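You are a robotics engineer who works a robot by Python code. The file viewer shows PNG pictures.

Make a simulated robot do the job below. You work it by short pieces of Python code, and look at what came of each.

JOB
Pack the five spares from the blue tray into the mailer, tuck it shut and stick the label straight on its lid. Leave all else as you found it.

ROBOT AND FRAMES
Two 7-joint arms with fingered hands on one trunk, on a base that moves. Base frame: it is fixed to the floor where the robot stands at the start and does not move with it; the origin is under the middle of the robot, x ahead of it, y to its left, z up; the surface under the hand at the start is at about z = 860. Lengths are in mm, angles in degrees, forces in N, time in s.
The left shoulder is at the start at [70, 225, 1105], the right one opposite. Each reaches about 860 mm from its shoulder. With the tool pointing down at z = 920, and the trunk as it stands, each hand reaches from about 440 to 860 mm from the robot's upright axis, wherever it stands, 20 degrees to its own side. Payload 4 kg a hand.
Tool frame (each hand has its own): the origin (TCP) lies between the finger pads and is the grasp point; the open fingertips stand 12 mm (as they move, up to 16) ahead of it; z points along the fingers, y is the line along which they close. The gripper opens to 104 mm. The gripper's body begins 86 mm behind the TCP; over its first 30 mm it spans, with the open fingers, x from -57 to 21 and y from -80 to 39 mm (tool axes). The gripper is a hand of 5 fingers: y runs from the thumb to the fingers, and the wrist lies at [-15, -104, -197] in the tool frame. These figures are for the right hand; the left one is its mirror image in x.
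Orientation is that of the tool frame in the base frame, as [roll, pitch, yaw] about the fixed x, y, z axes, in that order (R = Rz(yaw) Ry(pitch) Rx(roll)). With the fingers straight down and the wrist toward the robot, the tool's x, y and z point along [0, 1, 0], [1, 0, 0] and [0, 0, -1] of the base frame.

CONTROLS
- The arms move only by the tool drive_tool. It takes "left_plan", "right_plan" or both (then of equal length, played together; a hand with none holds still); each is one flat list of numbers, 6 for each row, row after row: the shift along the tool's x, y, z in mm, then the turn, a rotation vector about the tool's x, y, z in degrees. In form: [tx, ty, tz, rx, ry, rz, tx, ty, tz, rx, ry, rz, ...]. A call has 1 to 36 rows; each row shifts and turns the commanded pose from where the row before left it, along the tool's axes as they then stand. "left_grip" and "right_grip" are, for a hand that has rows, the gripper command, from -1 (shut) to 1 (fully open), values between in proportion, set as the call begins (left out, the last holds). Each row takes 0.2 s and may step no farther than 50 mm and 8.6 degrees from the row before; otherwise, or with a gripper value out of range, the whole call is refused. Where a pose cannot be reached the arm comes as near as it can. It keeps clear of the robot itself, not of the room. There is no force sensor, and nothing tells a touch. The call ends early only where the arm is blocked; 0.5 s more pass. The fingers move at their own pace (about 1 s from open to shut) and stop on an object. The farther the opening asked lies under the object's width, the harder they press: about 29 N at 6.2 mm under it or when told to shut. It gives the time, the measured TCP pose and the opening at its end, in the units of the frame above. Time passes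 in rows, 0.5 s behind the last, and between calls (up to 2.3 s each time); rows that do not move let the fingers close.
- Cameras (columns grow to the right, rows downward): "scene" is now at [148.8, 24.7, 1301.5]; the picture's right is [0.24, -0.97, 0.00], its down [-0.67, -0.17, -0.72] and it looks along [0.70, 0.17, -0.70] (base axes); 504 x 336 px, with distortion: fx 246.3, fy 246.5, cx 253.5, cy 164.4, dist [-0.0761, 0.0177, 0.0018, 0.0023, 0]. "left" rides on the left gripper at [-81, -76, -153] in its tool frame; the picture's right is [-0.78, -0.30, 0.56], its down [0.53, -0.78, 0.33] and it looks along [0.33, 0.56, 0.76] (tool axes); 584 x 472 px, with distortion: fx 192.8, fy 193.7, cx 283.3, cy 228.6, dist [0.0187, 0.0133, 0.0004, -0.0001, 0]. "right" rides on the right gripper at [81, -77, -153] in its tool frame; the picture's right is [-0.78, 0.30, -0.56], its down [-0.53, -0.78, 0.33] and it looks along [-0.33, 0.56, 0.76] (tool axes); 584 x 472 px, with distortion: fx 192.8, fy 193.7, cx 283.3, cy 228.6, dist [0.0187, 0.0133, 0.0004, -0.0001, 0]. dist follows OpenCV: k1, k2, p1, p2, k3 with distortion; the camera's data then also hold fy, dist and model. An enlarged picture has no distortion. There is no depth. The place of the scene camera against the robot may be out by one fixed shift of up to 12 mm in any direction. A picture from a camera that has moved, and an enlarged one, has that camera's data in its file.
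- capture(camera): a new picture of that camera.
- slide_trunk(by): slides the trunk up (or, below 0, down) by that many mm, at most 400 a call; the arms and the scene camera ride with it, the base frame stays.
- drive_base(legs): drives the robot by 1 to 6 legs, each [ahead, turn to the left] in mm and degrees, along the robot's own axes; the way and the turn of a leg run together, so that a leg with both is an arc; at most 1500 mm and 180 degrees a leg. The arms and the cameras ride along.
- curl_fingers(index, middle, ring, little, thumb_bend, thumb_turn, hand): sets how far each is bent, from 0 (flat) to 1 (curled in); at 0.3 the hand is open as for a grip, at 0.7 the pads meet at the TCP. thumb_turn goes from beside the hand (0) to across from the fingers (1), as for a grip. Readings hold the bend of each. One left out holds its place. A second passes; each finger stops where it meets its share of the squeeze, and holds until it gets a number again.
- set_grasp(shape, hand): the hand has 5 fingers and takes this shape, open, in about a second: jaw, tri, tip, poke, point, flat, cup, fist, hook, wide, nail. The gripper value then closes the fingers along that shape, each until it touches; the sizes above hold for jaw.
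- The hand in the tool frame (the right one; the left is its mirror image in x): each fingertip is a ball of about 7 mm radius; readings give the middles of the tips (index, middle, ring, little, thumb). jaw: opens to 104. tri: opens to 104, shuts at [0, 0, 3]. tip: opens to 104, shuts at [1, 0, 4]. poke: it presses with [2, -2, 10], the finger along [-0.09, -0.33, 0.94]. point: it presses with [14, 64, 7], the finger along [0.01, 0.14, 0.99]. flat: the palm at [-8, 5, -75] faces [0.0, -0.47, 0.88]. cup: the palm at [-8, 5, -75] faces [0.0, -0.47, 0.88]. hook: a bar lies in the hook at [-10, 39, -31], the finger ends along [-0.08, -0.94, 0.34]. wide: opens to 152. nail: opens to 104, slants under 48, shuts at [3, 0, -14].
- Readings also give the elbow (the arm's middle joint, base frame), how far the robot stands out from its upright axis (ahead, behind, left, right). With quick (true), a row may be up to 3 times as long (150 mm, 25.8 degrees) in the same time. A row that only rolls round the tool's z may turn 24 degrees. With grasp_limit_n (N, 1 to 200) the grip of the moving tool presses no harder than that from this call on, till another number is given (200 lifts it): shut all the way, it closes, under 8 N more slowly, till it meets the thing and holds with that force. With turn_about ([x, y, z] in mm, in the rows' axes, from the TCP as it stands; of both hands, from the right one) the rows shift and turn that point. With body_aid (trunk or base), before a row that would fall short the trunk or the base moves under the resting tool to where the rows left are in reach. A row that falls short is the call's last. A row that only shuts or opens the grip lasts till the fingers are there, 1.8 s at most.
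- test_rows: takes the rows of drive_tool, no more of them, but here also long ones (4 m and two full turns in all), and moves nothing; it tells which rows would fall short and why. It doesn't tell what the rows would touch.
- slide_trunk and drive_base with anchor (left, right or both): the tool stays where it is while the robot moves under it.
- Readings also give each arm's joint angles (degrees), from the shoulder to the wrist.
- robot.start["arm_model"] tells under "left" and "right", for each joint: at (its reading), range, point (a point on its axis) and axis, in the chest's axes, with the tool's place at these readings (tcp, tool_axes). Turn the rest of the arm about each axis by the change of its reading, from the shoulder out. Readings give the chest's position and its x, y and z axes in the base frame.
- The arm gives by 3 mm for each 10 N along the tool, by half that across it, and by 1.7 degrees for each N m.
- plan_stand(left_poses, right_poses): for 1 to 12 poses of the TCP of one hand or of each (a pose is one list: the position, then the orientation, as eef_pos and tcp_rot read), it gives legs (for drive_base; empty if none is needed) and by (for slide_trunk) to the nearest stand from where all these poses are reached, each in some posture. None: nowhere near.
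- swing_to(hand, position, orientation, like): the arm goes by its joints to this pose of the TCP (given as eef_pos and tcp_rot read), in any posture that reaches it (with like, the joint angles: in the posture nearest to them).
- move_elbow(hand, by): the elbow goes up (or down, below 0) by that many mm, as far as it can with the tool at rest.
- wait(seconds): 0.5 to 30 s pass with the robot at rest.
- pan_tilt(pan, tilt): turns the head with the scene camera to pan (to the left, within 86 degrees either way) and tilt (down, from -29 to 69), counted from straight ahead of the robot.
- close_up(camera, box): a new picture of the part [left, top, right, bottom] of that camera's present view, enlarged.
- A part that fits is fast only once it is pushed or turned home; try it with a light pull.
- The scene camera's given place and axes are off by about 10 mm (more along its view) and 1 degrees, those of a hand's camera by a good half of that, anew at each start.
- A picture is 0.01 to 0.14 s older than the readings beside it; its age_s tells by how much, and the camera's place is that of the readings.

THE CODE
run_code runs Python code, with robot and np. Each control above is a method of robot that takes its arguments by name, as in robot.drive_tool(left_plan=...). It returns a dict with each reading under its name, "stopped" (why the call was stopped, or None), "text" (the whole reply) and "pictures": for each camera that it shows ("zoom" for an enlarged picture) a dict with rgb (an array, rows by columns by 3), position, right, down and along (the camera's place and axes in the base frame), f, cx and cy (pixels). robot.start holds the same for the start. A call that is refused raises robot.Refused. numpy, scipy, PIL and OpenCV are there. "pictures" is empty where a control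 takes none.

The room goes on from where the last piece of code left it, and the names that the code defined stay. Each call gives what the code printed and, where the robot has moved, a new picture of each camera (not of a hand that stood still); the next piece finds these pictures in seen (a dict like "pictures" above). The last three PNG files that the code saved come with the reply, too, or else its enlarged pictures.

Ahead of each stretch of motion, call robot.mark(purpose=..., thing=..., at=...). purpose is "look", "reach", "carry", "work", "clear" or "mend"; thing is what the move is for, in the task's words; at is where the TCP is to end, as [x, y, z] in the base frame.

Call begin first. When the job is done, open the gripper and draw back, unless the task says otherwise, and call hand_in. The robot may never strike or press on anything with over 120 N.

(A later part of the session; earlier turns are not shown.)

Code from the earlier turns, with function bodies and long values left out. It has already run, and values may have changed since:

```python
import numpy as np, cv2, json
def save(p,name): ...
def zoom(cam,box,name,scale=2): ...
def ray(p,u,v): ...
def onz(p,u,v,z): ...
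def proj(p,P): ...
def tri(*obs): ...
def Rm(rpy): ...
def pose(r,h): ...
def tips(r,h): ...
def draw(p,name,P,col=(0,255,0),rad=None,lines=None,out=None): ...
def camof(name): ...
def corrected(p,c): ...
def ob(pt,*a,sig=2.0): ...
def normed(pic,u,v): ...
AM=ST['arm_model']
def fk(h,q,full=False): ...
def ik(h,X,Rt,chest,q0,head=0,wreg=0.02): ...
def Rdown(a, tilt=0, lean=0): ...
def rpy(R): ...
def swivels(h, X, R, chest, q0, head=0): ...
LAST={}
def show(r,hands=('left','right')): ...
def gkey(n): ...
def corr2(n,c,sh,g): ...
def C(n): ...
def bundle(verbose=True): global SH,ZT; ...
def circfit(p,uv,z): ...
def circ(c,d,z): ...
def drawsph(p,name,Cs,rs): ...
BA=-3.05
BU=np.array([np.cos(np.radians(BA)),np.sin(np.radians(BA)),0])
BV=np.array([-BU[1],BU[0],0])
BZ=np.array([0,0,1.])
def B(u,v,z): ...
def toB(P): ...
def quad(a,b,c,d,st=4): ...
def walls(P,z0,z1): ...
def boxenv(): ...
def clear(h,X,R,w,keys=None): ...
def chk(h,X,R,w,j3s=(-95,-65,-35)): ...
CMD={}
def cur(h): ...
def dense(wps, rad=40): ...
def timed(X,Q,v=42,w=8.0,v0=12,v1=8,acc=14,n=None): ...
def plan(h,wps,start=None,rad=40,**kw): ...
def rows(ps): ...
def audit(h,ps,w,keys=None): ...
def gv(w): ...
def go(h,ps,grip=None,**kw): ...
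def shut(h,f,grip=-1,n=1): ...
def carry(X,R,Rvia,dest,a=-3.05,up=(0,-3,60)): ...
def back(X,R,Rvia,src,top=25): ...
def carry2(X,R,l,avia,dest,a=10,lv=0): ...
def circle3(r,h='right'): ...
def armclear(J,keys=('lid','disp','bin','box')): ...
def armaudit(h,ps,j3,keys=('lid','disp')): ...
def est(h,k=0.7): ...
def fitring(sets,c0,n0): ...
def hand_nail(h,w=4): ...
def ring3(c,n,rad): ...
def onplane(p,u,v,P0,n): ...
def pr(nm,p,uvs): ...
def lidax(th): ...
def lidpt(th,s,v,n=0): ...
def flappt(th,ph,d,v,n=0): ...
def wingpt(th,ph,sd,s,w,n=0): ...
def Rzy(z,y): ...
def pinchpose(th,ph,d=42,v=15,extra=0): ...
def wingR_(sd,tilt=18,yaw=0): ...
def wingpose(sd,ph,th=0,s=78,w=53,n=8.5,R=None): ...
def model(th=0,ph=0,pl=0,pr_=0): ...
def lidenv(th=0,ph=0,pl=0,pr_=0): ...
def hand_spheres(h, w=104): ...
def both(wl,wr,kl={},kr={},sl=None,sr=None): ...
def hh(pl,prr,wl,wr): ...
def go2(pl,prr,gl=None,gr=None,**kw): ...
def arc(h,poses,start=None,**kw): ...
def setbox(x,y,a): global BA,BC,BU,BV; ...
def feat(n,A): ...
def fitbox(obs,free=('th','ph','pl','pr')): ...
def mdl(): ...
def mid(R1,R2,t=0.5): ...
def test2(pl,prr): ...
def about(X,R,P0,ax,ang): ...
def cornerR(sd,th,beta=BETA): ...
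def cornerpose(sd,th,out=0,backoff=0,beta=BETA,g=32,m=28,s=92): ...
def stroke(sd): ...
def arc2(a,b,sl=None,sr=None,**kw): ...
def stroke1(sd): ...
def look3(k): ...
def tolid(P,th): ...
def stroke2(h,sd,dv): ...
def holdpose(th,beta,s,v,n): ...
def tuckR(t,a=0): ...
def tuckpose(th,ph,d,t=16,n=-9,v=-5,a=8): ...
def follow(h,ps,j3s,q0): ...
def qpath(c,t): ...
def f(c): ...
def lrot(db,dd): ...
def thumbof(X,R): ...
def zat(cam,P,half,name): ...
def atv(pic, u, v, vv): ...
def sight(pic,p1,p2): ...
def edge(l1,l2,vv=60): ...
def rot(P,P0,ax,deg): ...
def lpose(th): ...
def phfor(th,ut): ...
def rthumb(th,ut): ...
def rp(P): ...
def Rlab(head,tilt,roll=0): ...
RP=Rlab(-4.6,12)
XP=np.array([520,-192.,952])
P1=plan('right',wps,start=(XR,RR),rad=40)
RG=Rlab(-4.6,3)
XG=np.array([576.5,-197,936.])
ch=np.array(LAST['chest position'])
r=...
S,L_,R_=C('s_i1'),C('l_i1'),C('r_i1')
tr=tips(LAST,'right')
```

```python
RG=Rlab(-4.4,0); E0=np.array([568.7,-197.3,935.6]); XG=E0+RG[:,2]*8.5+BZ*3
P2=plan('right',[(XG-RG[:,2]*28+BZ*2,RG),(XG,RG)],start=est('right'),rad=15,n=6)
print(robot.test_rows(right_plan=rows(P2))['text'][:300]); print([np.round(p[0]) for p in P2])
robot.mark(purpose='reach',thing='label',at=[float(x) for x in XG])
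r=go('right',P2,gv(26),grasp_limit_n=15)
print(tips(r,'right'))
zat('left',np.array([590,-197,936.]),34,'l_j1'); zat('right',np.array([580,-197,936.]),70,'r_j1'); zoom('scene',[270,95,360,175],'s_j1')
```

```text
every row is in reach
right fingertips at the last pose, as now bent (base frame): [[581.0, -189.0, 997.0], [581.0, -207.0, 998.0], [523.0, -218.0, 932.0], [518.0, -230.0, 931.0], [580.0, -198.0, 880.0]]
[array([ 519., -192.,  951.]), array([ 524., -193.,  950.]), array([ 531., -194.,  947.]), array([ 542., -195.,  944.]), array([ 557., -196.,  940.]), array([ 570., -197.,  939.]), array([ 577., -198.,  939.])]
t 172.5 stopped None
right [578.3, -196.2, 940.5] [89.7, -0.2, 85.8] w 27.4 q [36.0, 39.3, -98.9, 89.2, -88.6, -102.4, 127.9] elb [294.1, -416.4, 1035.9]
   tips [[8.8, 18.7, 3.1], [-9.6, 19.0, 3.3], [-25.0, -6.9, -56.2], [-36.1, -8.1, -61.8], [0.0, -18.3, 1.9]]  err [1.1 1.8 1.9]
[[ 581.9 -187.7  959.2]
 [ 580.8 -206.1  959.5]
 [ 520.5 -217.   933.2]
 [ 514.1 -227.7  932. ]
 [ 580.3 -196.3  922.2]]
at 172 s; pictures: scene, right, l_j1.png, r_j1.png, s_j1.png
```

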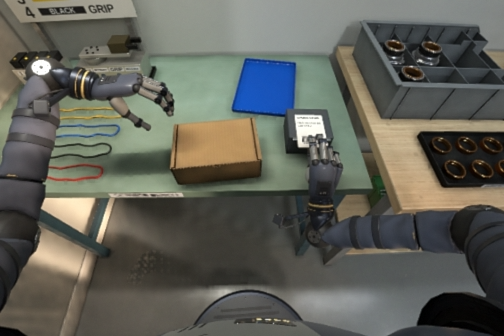

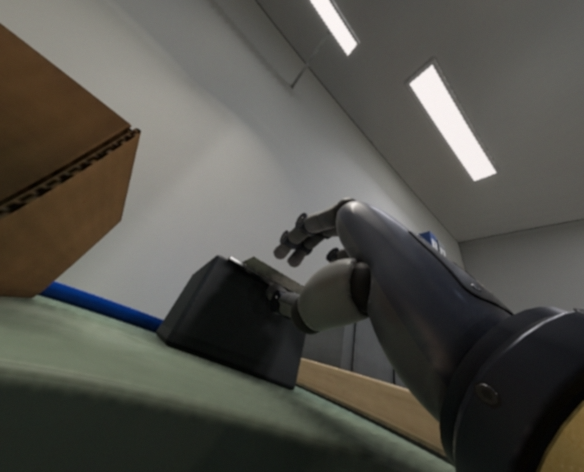

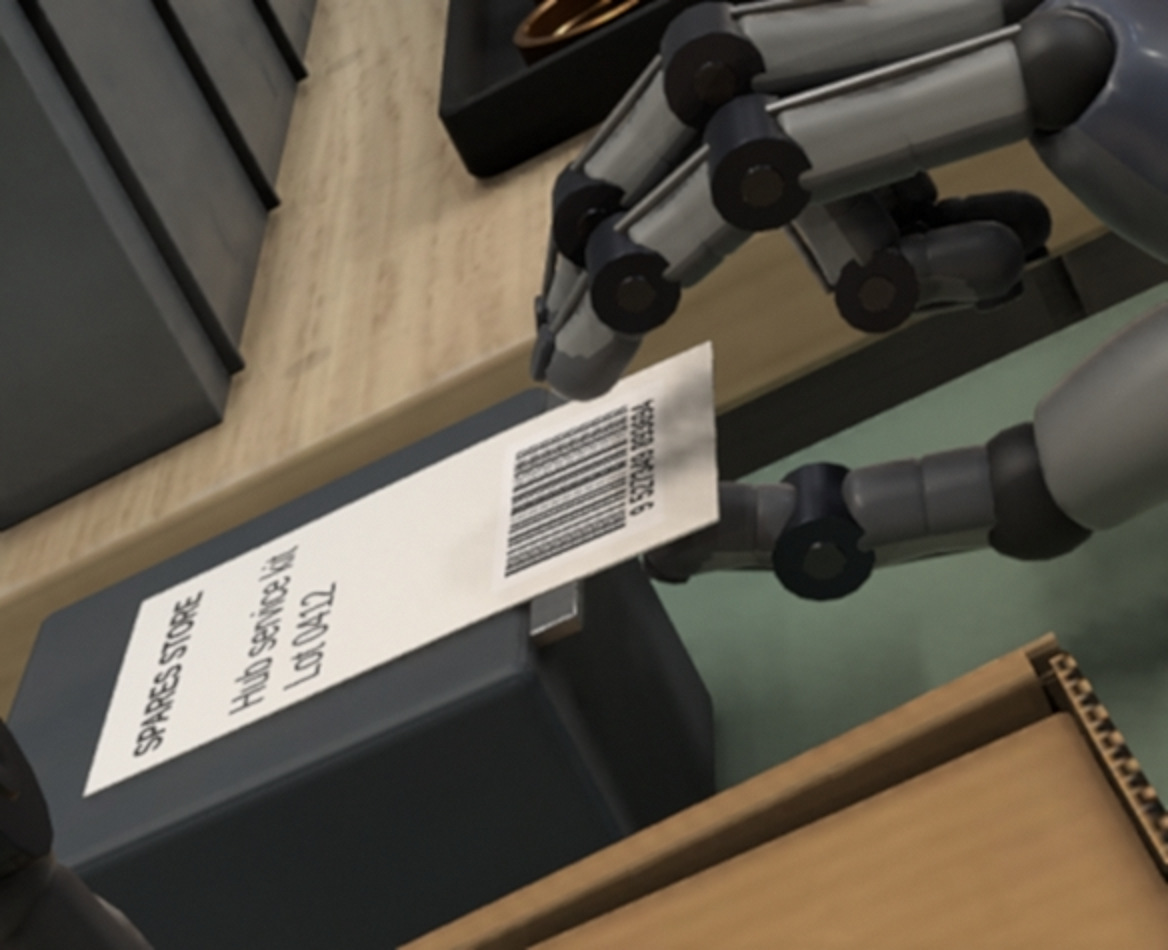

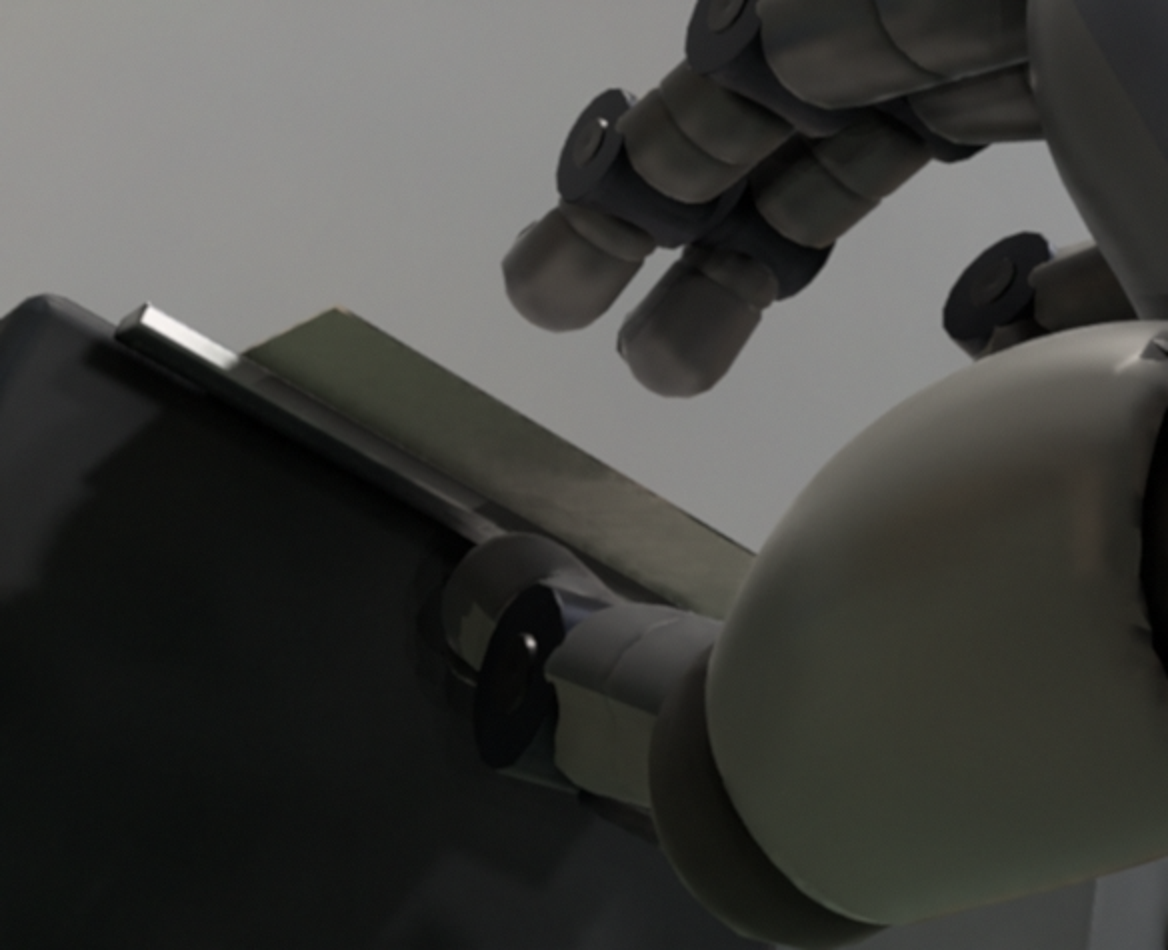

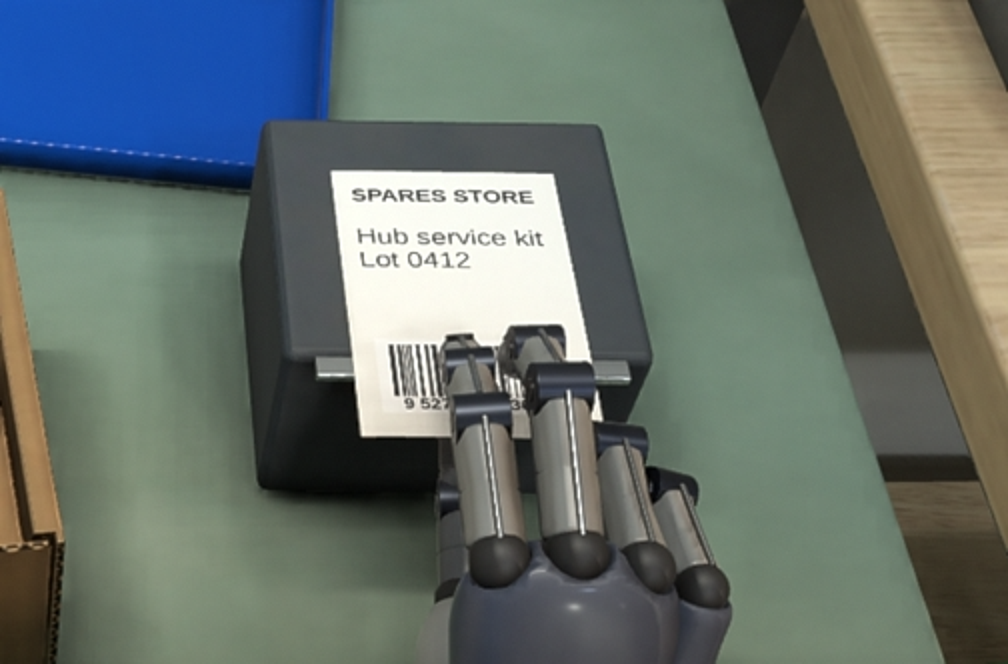

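```python
X,R=cur('right')
P=tri((C('r_j1'),340,308),(C('l_j1'),718,520),(C('s_j1'),361,436)); print(P,R.T@(P[0]-X))
print('ray',R.T@(onplane(C('r_j1'),340,308,X+R[:,0]*38,R[:,0])-X))
```

```text
(array([ 572.1, -158.6,  935. ]), [0.8, 1.0, 0.7]) [37.1 -5.6 -8.9]
ray [ 38.   -6.8 -10. ]
at 172 s; pictures: none, as the robot has not moved
```

```python
robot.mark(purpose='reach',thing='label',at=[float(x) for x in XG-3*BZ])
ps=[(XG,RG),(XG-3*BZ,RG)]+[(XG-3*BZ,RG)]*5
r=go('right',ps,-1,grasp_limit_n=15); print(r['right_bend'])
zat('left',np.array([610,-197,936.]),34,'l_j2'); zat('right',np.array([580,-197,936.]),70,'r_j2'); zoom('scene',[270,95,360,175],'s_j2')
```

```text
t 174.2 stopped None
right [578.4, -197.9, 935.5] [89.7, -0.2, 85.9] w 0.3 q [34.5, 39.1, -97.0, 88.3, -89.5, -101.5, 128.4] elb [289.8, -418.4, 1028.6]
   tips [[9.2, 3.7, 4.4], [-8.6, 4.9, 2.6], [-25.2, -6.5, -60.9], [-35.8, -7.5, -65.5], [0.3, -5.5, 1.9]]  err [ 1.2  0.1 -0.1]
[0.7, 0.71, 0.98, 0.99, 0.71, 1.0]
at 174 s; pictures: scene, right, l_j2.png, r_j2.png, s_j2.png
```

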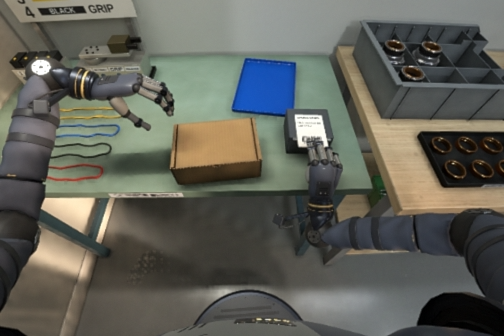

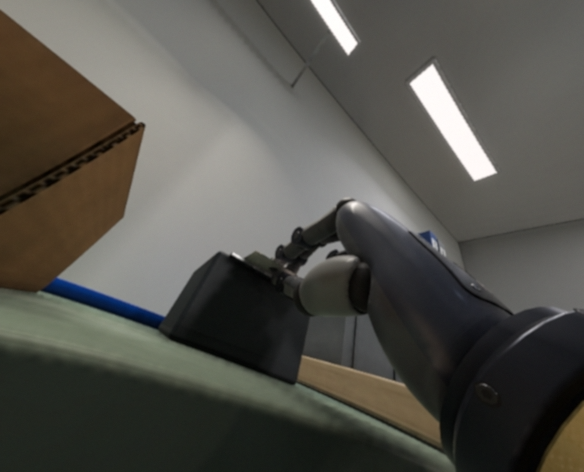

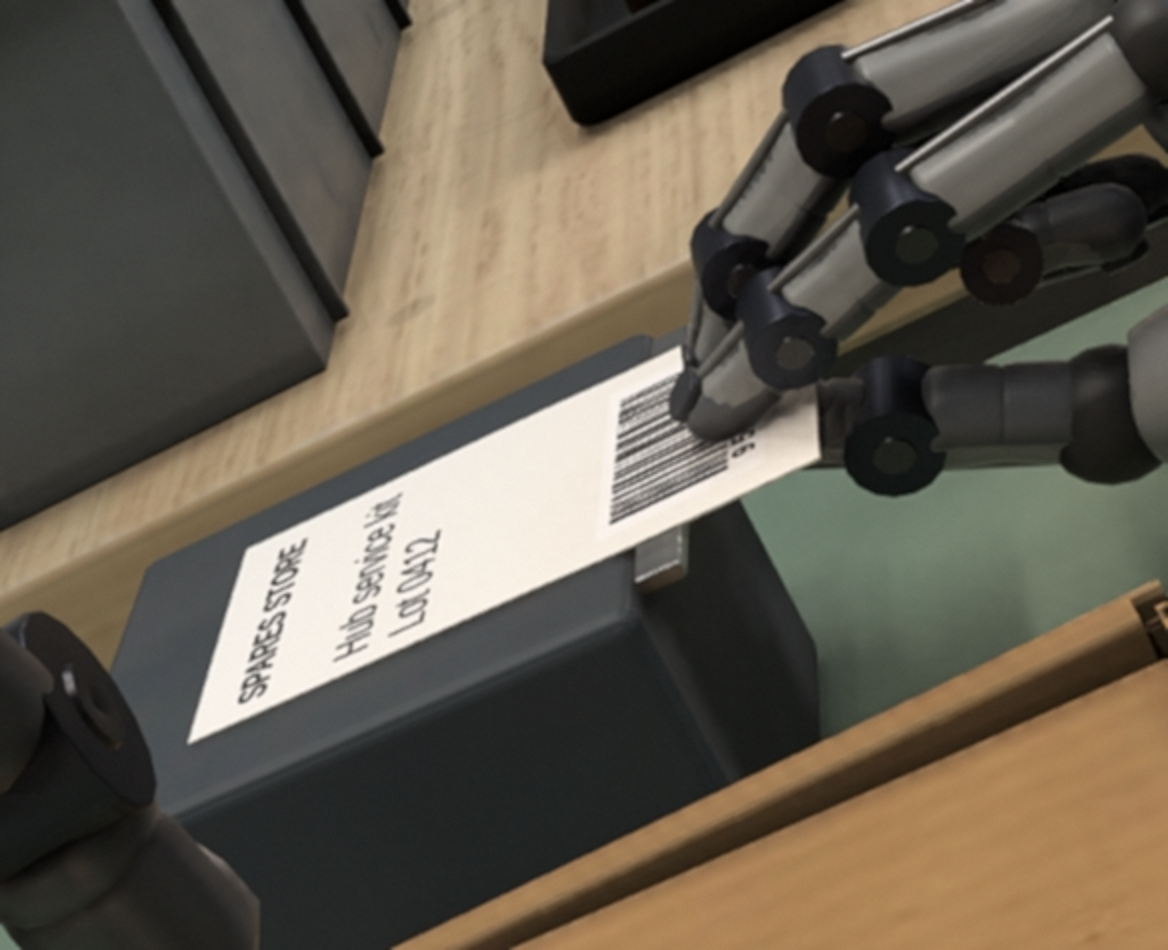

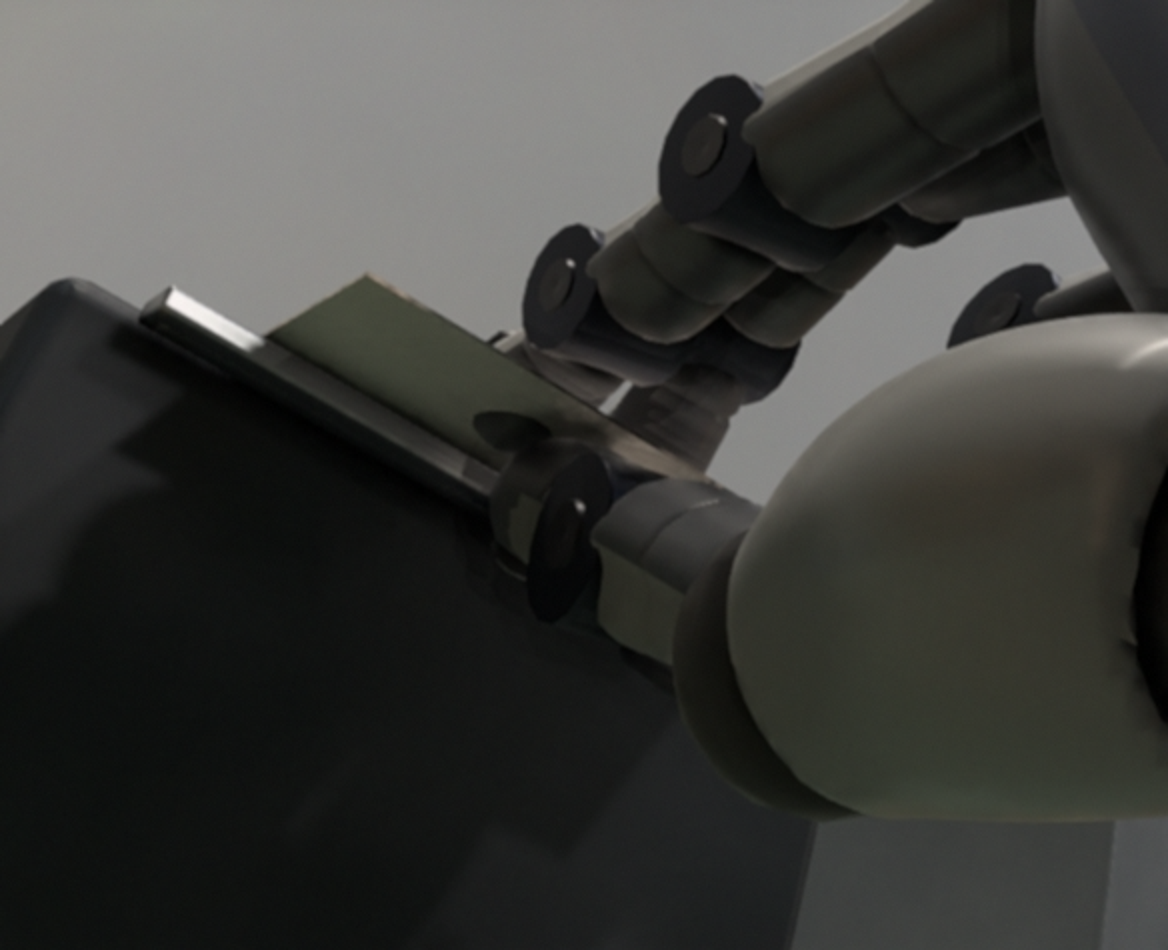

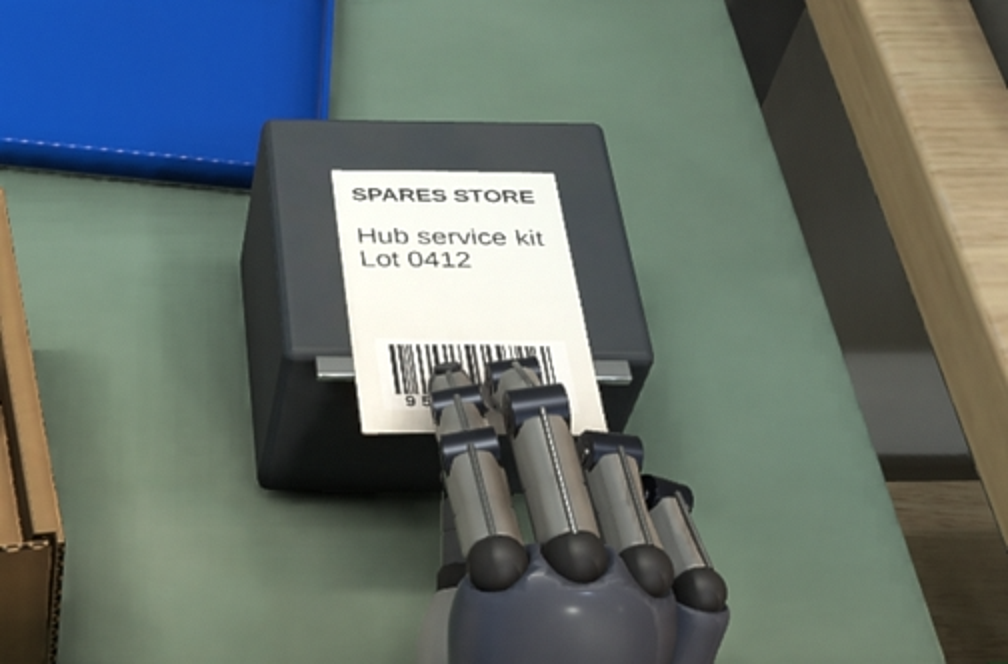

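```python
X0=XG-3*BZ; X1=X0+np.array([-14,4,46.])
ps=plan('right',[(X0+np.array([-3,0,12.]),RG),(X1,RG)],start=(X0,RG),rad=8,n=6)
print([np.round(p[0]) for p in ps])
robot.mark(purpose='carry',thing='label',at=[float(x) for x in X1])
r=go('right',ps); print(r['right_bend'])
zat('left',X1+np.array([45,0,-15.]),42,'l_j3'); zat('right',X1+np.array([35,0,-5.]),80,'r_j3'); zoom('scene',[270,85,375,175],'s_j3')
```

```text
[array([ 577., -198.,  936.]), array([ 576., -198.,  942.]), array([ 573., -198.,  950.]), array([ 570., -196.,  961.]), array([ 567., -195.,  970.]), array([ 565., -194.,  977.]), array([ 563., -194.,  982.])]
t 175.7 stopped None
right [562.9, -193.6, 980.9] [89.9, -0.2, 85.8] w 0.3 q [35.6, 44.0, -96.1, 100.6, -90.5, -99.9, 121.1] elb [284.5, -440.2, 1050.0]
   tips [[9.2, 3.7, 4.4], [-9.3, 5.5, 3.5], [-24.7, -4.2, -65.5], [-36.8, -5.5, -70.9], [-0.3, -6.6, 2.4]]  err [-0.3  0.4 -0.7]
[0.7, 0.71, 1.0, 1.0, 0.71, 1.0]
at 176 s; pictures: scene, right, l_j3.png, r_j3.png, s_j3.png
```

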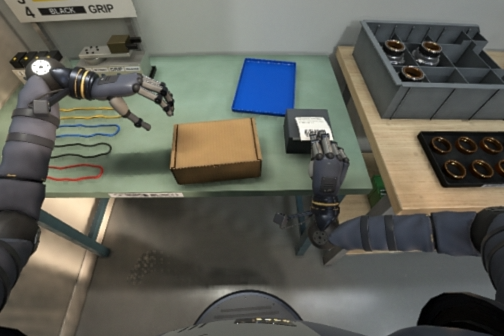

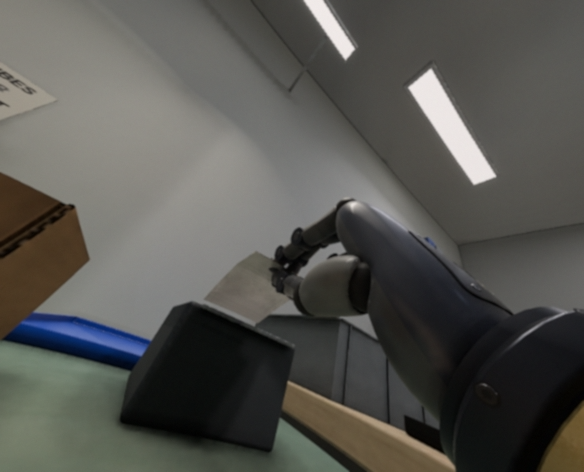

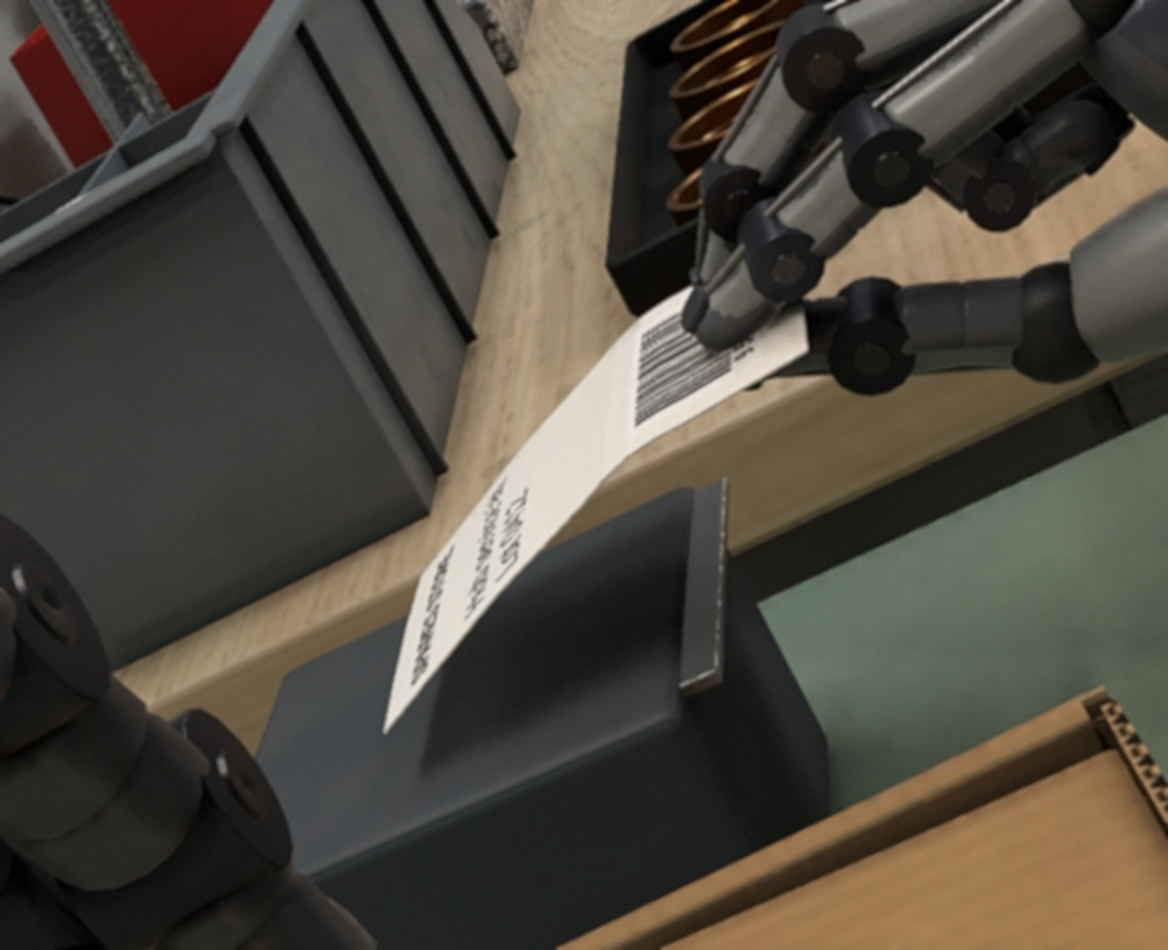

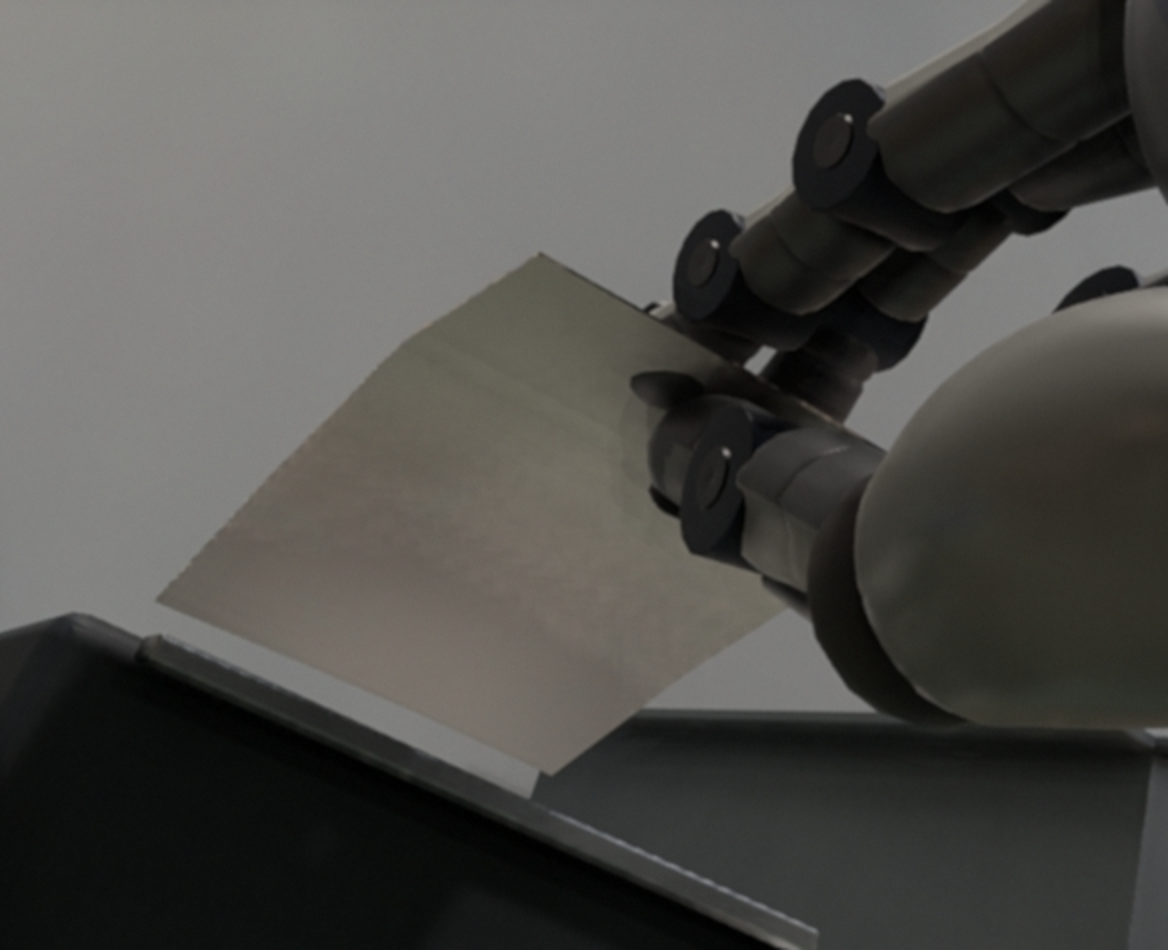

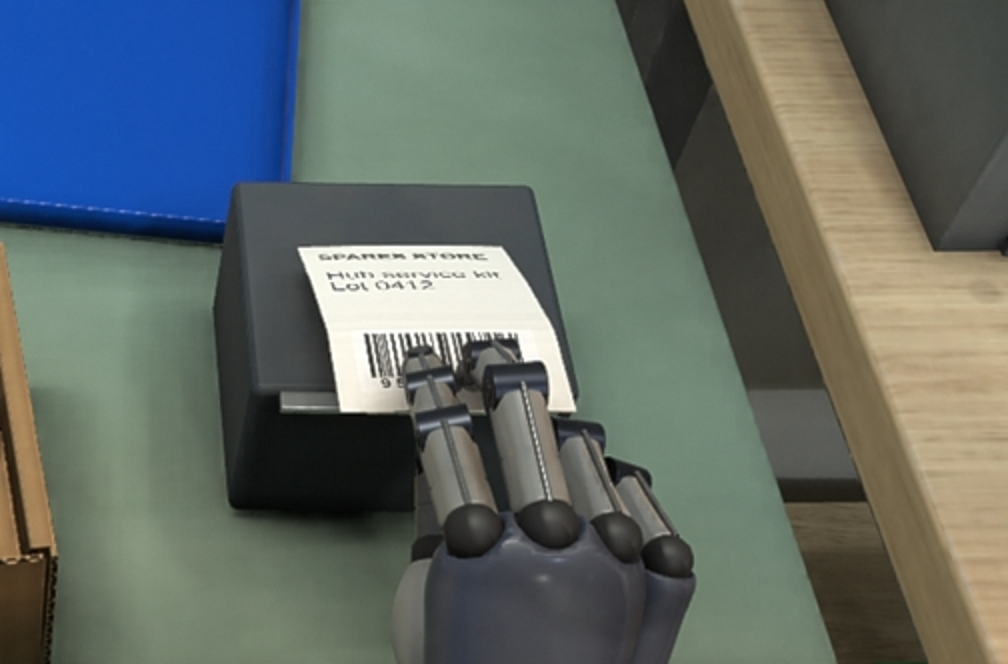

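```python
S,L_,R_=C('s_j3'),C('l_j3'),C('r_j3'); X,R=cur('right')
LB={}
for n,o in dict(BL=[(S,340,412),(L_,809,351),(R_,540,252)],HL=[(S,326,330),(L_,630,453),(R_,395,348)],TL=[(S,298,247),(L_,385,735),(R_,156,600)],TR=[(S,503,246),(R_,551,776)]).items():
    P,e=tri(*o); LB[n]=R.T@(P-X); print(n,P,e,'tool',LB[n])
P=onplane(S,577,412,X+R[:,1]*-1.0,R[:,1]); LB['BR']=R.T@(P-X); print('BR',LB['BR'])
obs=[('s_i1','FtL',103,446),('s_i1','FtR',538,404),('s_i1','BtR',503,204),('s_i1','BtL',119,233),('s_i1','FbL',141,521),('s_i1','FbR',531,484),
('l_i1','FtL',961,648),('l_i1','BtL',284,892),('l_i1','FtR',690,203),('l_i1','FbL',1061,897)]
fitbox(obs,free=())
S1,L1=C('s_i1'),C('l_i1')
for n,o in dict(FtL=[(S1,103,446),(L1,961,648)],FtR=[(S1,538,404),(L1,690,203)],BtL=[(S1,119,233),(L1,284,892)],lidFR=[(S1,517,405),(L1,693,228)],lidBR=[(S1,484,206),(L1,331,386)]).items():
    P,e=tri(*o); print(n,P,toB(P),e)
```

```text
BL [ 555.8 -154.9  981.6] [0.4, 0.4, 0.2] tool [ 38.    0.6 -10. ]
HL [ 593.6 -157.7  978.4] [0.4, 0.9, 0.8] tool [38.1 -2.7 28. ]
TL [ 663.  -164.1  948.2] [0.4, 0.4, 0.4] tool [ 36.7 -33.   97.6]
TR [ 657.  -239.9  949.5] [0.1, 0.1] tool [-39.4 -31.4  97.2]
BR [-39.5  -1.   -8. ]
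box [600.6  50.7   2.9] {'th': 90.0, 'ph': 90.0, 'pl': 90.0, 'pr': 90.0} res mm [0.7 0.8 0.5 2.  1.6 0.5 2.6 1.2 1.8 1.2]
FtL [521.2 155.9 941.4] [-73.8 109.2 941.4] [0.4, 0.4]
FtR [533.6 -62.3 940.7] [ -72.7 -109.4  940.7] [0.1, 0.1]
BtL [666.7 164.1 941.2] [ 71.9 109.9 941.2] [0.0, 0.0]
lidFR [536.2 -51.8 936.9] [-69.6 -99.  936.9] [0.3, 0.3]
lidBR [674.8 -43.6 942. ] [ 69.2 -98.  942. ] [0.3, 0.3]
at 176 s; pictures: none, as the robot has not moved
```

```python
setbox(600.6,50.7,3.2); lidenv(90,90,90,90)
def lidz(u): return 939.5+u*2.5/70
FE=np.array([-1.3,-32.2,97.4]); HG=np.array([-0.6,-2.5,28.]); 
RH=Rlab(BA+0.5,10); XH=B(57.3,0,lidz(57)+13)-RH@FE
XR,RR=est('right'); XL,RL=est('left')
RLp=Rzy(-BZ*np.cos(np.radians(1))-BV*np.sin(np.radians(1)),-BV*np.cos(np.radians(1))+BZ*np.sin(np.radians(1)))
XLh=B(22,62,1030)
pl,prr=both([(XLh,RLp)],[(np.array([562,-140,1006.]),mid(RR,RH,0.25)),(XH,RH)])
print(len(pl),XH,[np.round(X+R@FE) for X,R in prr]); print(hh(pl,prr,46,0)); test2(pl,prr)
audit('right',prr,0,('box','lid','disp')); audit('left',pl,46,('box','lid'))
print(robot.test_rows(left_plan=rows(pl+plan('left',[(B(16,0,950),RLp),(B(-44,0,950),RLp),(B(-44,100,1050),RLp)],start=pl[-1])[1:]))['text'][:300])
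print(np.round(RLp,2),np.round(RL,2))
```

```text
9 [ 567.6   49.4 1003.2] [array([ 660., -202.,  949.]), array([ 659., -185.,  955.]), array([ 658., -155.,  964.]), array([ 658., -113.,  967.]), array([658., -71., 964.]), array([658., -29., 961.]), array([658.,  11., 958.]), array([658.,  39., 956.]), array([658.,  54., 955.])]
[307, 291, 263, 214, 165, 117, 75, 50, 40]
every row is in reach
8 rows {'box': (32, 'row', 7, 'sph', 13), 'lid': (35, 'row', 6, 'sph', 13), 'disp': (32, 'row', 0, 'sph', 15)}
   every row is in reach
8 rows {'box': (72, 'row', 2, 'sph', 16), 'lid': (75, 'row', 3, 'sph', 16)}
   every row is in reach
every row is in reach
left fingertips at the last pose, as now bent (base frame): [[547.0, 113.0, 1046.0], [564.0, 113.0, 1046.0], [580.0, 114.0, 1050.0], [595.0, 113.0, 1062.0], [550.0, 183.0, 1046.0]]
[[ 1.   0.1  0. ]
 [ 0.1 -1.  -0. ]
 [-0.   0.  -1. ]] [[ 1.   0.1 -0.1]
 [ 0.  -0.8 -0.5]
 [-0.2  0.5 -0.8]]
at 176 s; pictures: scene
```

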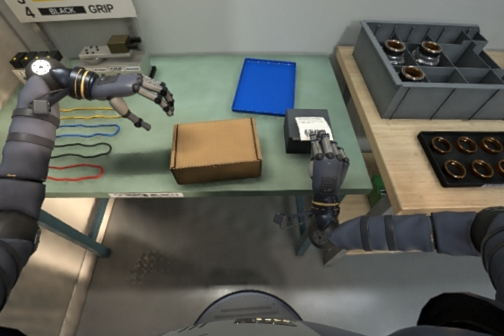

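```python
wr=[(np.array([562,-145,1008.]),mid(RR,RH,0.25)),(np.array([566,0,1014.]),mid(RR,RH,0.85)),(XH,RH)]
pl=plan('left',[(XLh,RLp)],start=(XL,RL),n=10); prr=plan('right',wr,start=(XR,RR),n=10)
print([np.round(X+R@FE) for X,R in prr])
robot.mark(purpose='carry',thing='label',at=[float(x) for x in XH])
r=go2(pl,prr,gl=gv(44))
zoom('scene',[160,85,280,190],'s_k1'); zat('left',B(5,0,950),85,'l_k1'); zat('right',B(10,10,955),95,'r_k1')
```

```text
[array([ 660., -202.,  949.]), array([ 660., -190.,  954.]), array([ 659., -169.,  963.]), array([ 658., -139.,  969.]), array([ 658., -105.,  970.]), array([658., -71., 970.]), array([658., -37., 969.]), array([658.,  -3., 967.]), array([658.,  25., 962.]), array([658.,  43., 957.]), array([658.,  54., 955.])]
t 178.2 stopped None
left [619.3, 113.9, 1030.0] [179.2, -0.1, 3.0] w 43.9 q [52.7, 25.6, -33.2, 87.2, 78.8, -94.5, -45.1] elb [387.4, 356.5, 1084.8]
right [569.2, 50.4, 1004.8] [100.1, 0.0, 93.3] w 0.3 q [37.8, 13.4, -93.8, 96.1, -80.2, -89.5, 99.4] elb [336.6, -279.1, 994.4]
   err L [0.2 0.1 0. ] R [1.6 1.  1.6]
at 178 s; pictures: scene, right, left, s_k1.png, l_k1.png, r_k1.png
```

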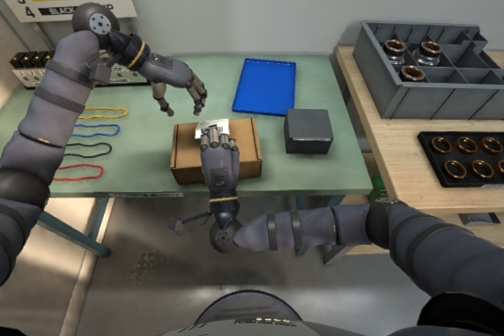

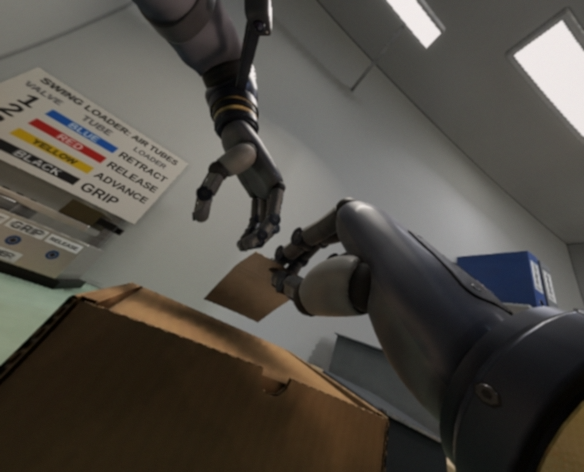

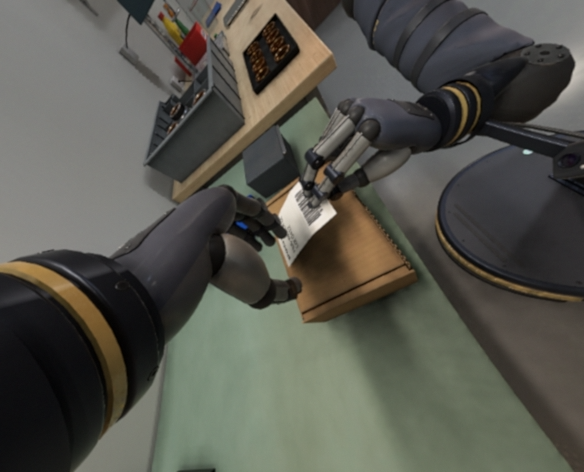

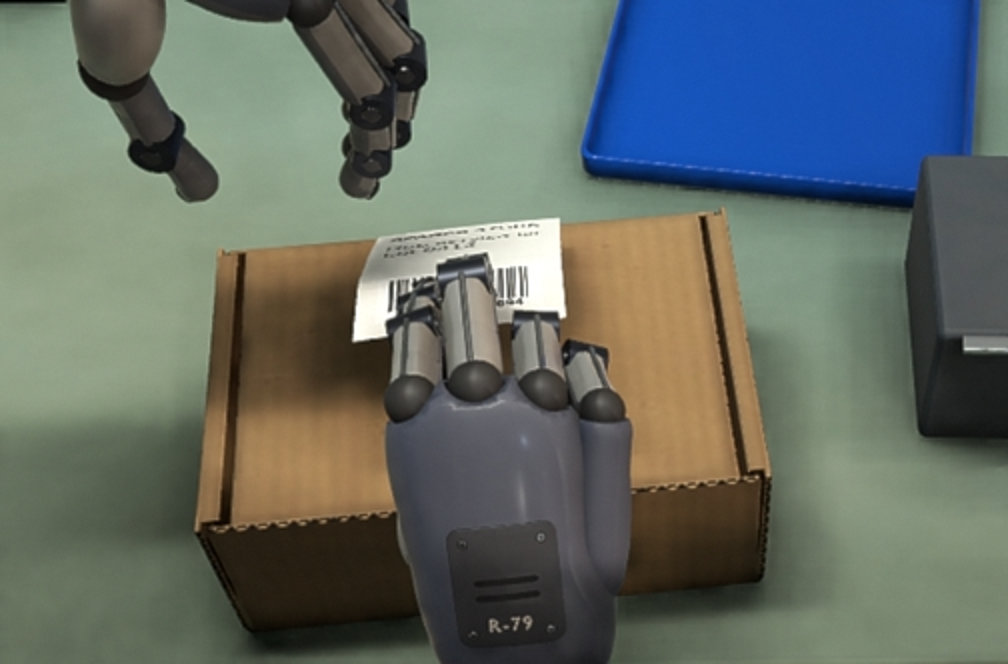

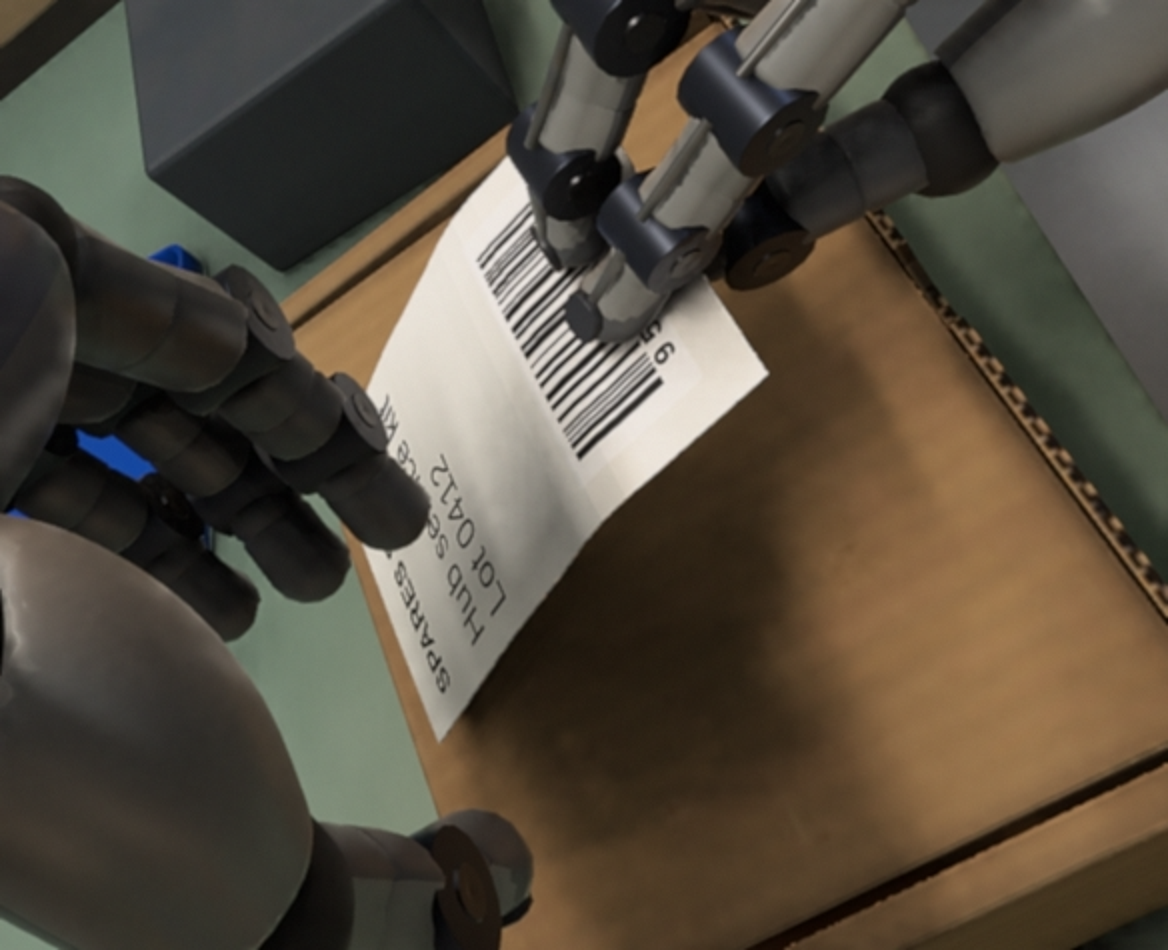

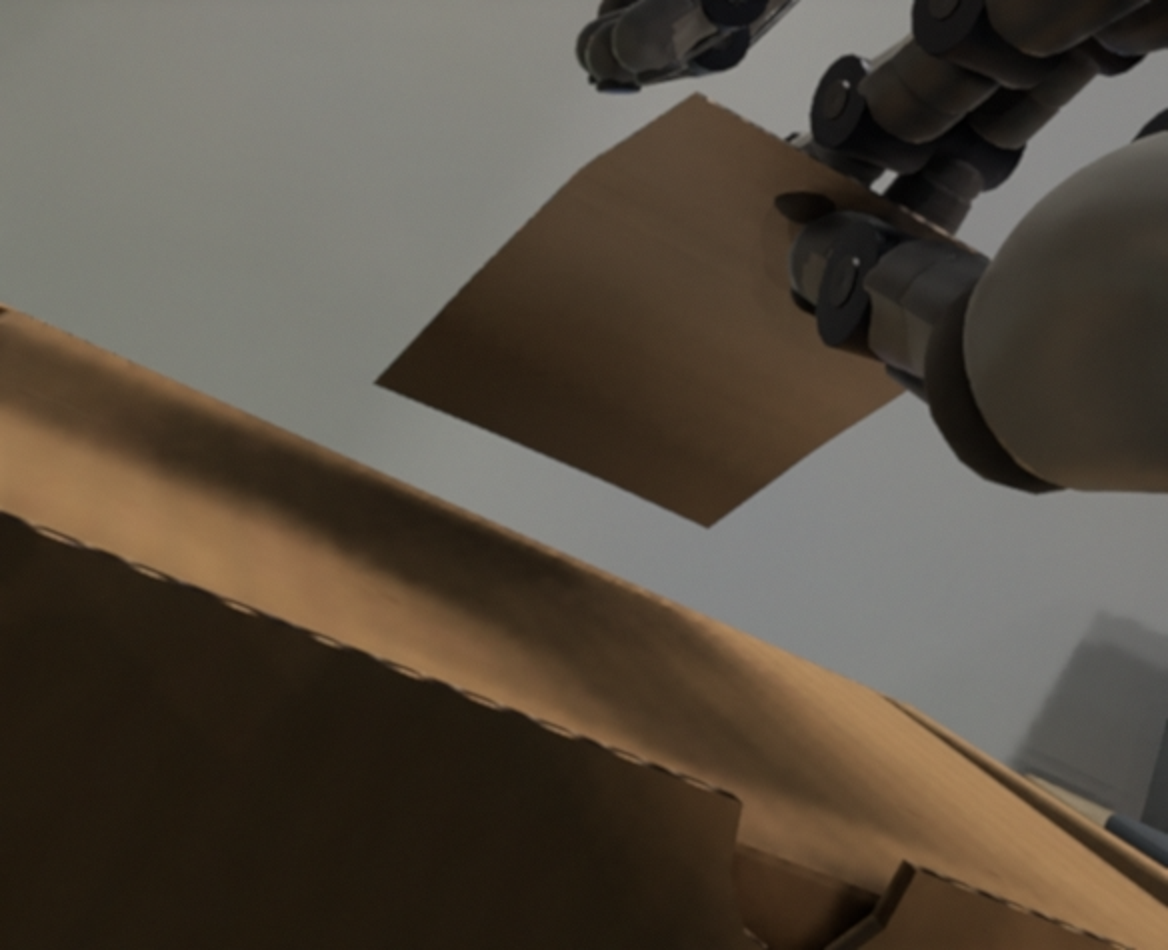

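```python
S,L_,R_=C('s_k1'),C('l_k1'),C('r_k1'); X,R=cur('right'); Q={}
for n,o in dict(BL=[(S,352,342),(L_,768,374),(R_,697,92)],HL=[(S,358,285),(L_,603,522),(R_,582,170)],TL=[(S,377,236),(L_,440,742),(R_,373,382)],TR=[(S,560,218),(R_,709,528)]).items():
    P,e=tri(*o); Q[n]=toB(P); print(n,toB(P),e,'tool',R.T@(P-X))
print('box in scene',[toB(onz(S,*p,941)) for p in ((195,532),(771,477),(724,208),(218,249))])
d=Q['TL']-Q['TR']; print('far edge yaw',np.degrees(np.arctan2(-d[0],d[1])),'roll',np.degrees(np.arctan2(d[2],d[1])))
d=Q['TL']-Q['BL']; print('side yaw',np.degrees(np.arctan2(d[1],d[0])))
a=toB(onz(S,377,236,958));b=toB(onz(S,560,218,958)); d=a-b; print('scene far edge',a,b,np.degrees(np.arctan2(-d[0],d[1])))
print('left cam lid back edge',toB(onz(L_,345,530,942)),toB(onz(L_,438,812,942)),'front wall',toB(onz(L_,880,212,940)),toB(onz(L_,1166,595,940)))
```

```text
BL [ -42.9   38.9 1005.7] [0.3, 1.3, 1.1] tool [ 37.5  -1.1 -11.4]
HL [ -6.5  38.8 995.7] [0.3, 0.9, 0.7] tool [37.4 -4.5 26.2]
TL [ 57.1  38.4 955.3] [0.9, 1.3, 1.1] tool [ 36.8 -33.2  95.9]
TR [ 59.3 -37.6 956.1] [0.5, 0.5] tool [-39.2 -32.1  97.7]
box in scene [array([-73.1, 109.5, 941. ]), array([ -74. , -109.3,  941. ]), array([  71.6, -109.8,  941. ]), array([ 72.7, 109. , 941. ])]
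far edge yaw 1.618662684209141 roll -0.5930906438208874
side yaw -0.2869069246107396
scene far edge [ 55.5  38.5 958. ] [ 57.  -37.9 958. ] 1.094648146181335
left cam lid back edge [ 68.7 -32.2 942. ] [ 69.3  44.6 942. ] front wall [-74.2 -21.8 940. ] [-73.5  76.1 940. ]
at 178 s; pictures: none, as the robot has not moved
```

```python
XH,RH=CMD['right']; F=B(56.6,-0.3,lidz(57)-0.5)
def laypose(sig,tau,up=0):
    R=Rlab(BA+0.3,tau); s=np.radians(sig); Hn=F+75.5*(-np.cos(s)*BU+np.sin(s)*BZ)+up*BZ+0.7*BV
    return Hn-R@HG,R
s0=np.degrees(np.arctan2(*(lambda d:(d[2],-d@BU))(RH@(HG-FE)))); print(s0)
prr=[(XH,RH),laypose(s0,10,8),laypose(s0-0.5,10.5,1)]+[laypose(s,t) for s,t in ((28,13),(21.5,17.5),(14.5,22.5),(8,27),(2.8,30.5),(-0.7,32))]
prr+= [prr[-1]]*4
print([toB(X) for X,R in prr])
XL,RL=CMD['left']; XLp=B(21,0,lidz(21)+3.5+3.7)
pl=[(XL,RL)]*3+plan('left',[(B(21,2,985),RLp),(XLp,RLp)],start=(XL,RL),rad=30,n=8,v1=10)+[(XLp,RLp)]
print(len(pl),len(prr),[toB(X) for X,R in pl]); print(hh(pl,prr,44,0)); test2(pl,prr); audit('right',prr,0,('box','lid'))
```

```text
33.16715442110953
[array([ -33. ,    0.5, 1003.2]), array([-33.7,   0.9, 997.7]), array([-34. ,   0.9, 990.3]), array([-36.8,   0.9, 985.2]), array([-39.6,   0.9, 979.5]), array([-41.4,   0.9, 973. ]), array([-42. ,   0.9, 966.5]), array([-41.7,   0.9, 961.1]), array([-41.3,   0.9, 957.1]), array([-41.3,   0.9, 957.1]), array([-41.3,   0.9, 957.1]), array([-41.3,   0.9, 957.1]), array([-41.3,   0.9, 957.1])]
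13 13 [array([  22.,   62., 1030.]), array([  22.,   62., 1030.]), array([  22.,   62., 1030.]), array([  22.,   62., 1030.]), array([  21.9,   55.3, 1025. ]), array([  21.7,   45.5, 1017.6]), array([  21.5,   32.5, 1007.9]), array([ 21.2,  16.9, 995.3]), array([ 21.1,   5.1, 980.4]), array([ 21. ,   1. , 965.9]), array([ 21. ,   0.4, 954.7]), array([ 21. ,   0. , 947.5]), array([ 21. ,   0. , 947.5])]
[40, 43, 46, 51, 51, 49, 47, 43, 40, 38, 38, 37, 37]
every row is in reach
12 rows {'box': (8, 'row', 8, 'sph', 15), 'lid': (3, 'row', 8, 'sph', 16)}
   every row is in reach
at 178 s; pictures: scene
```

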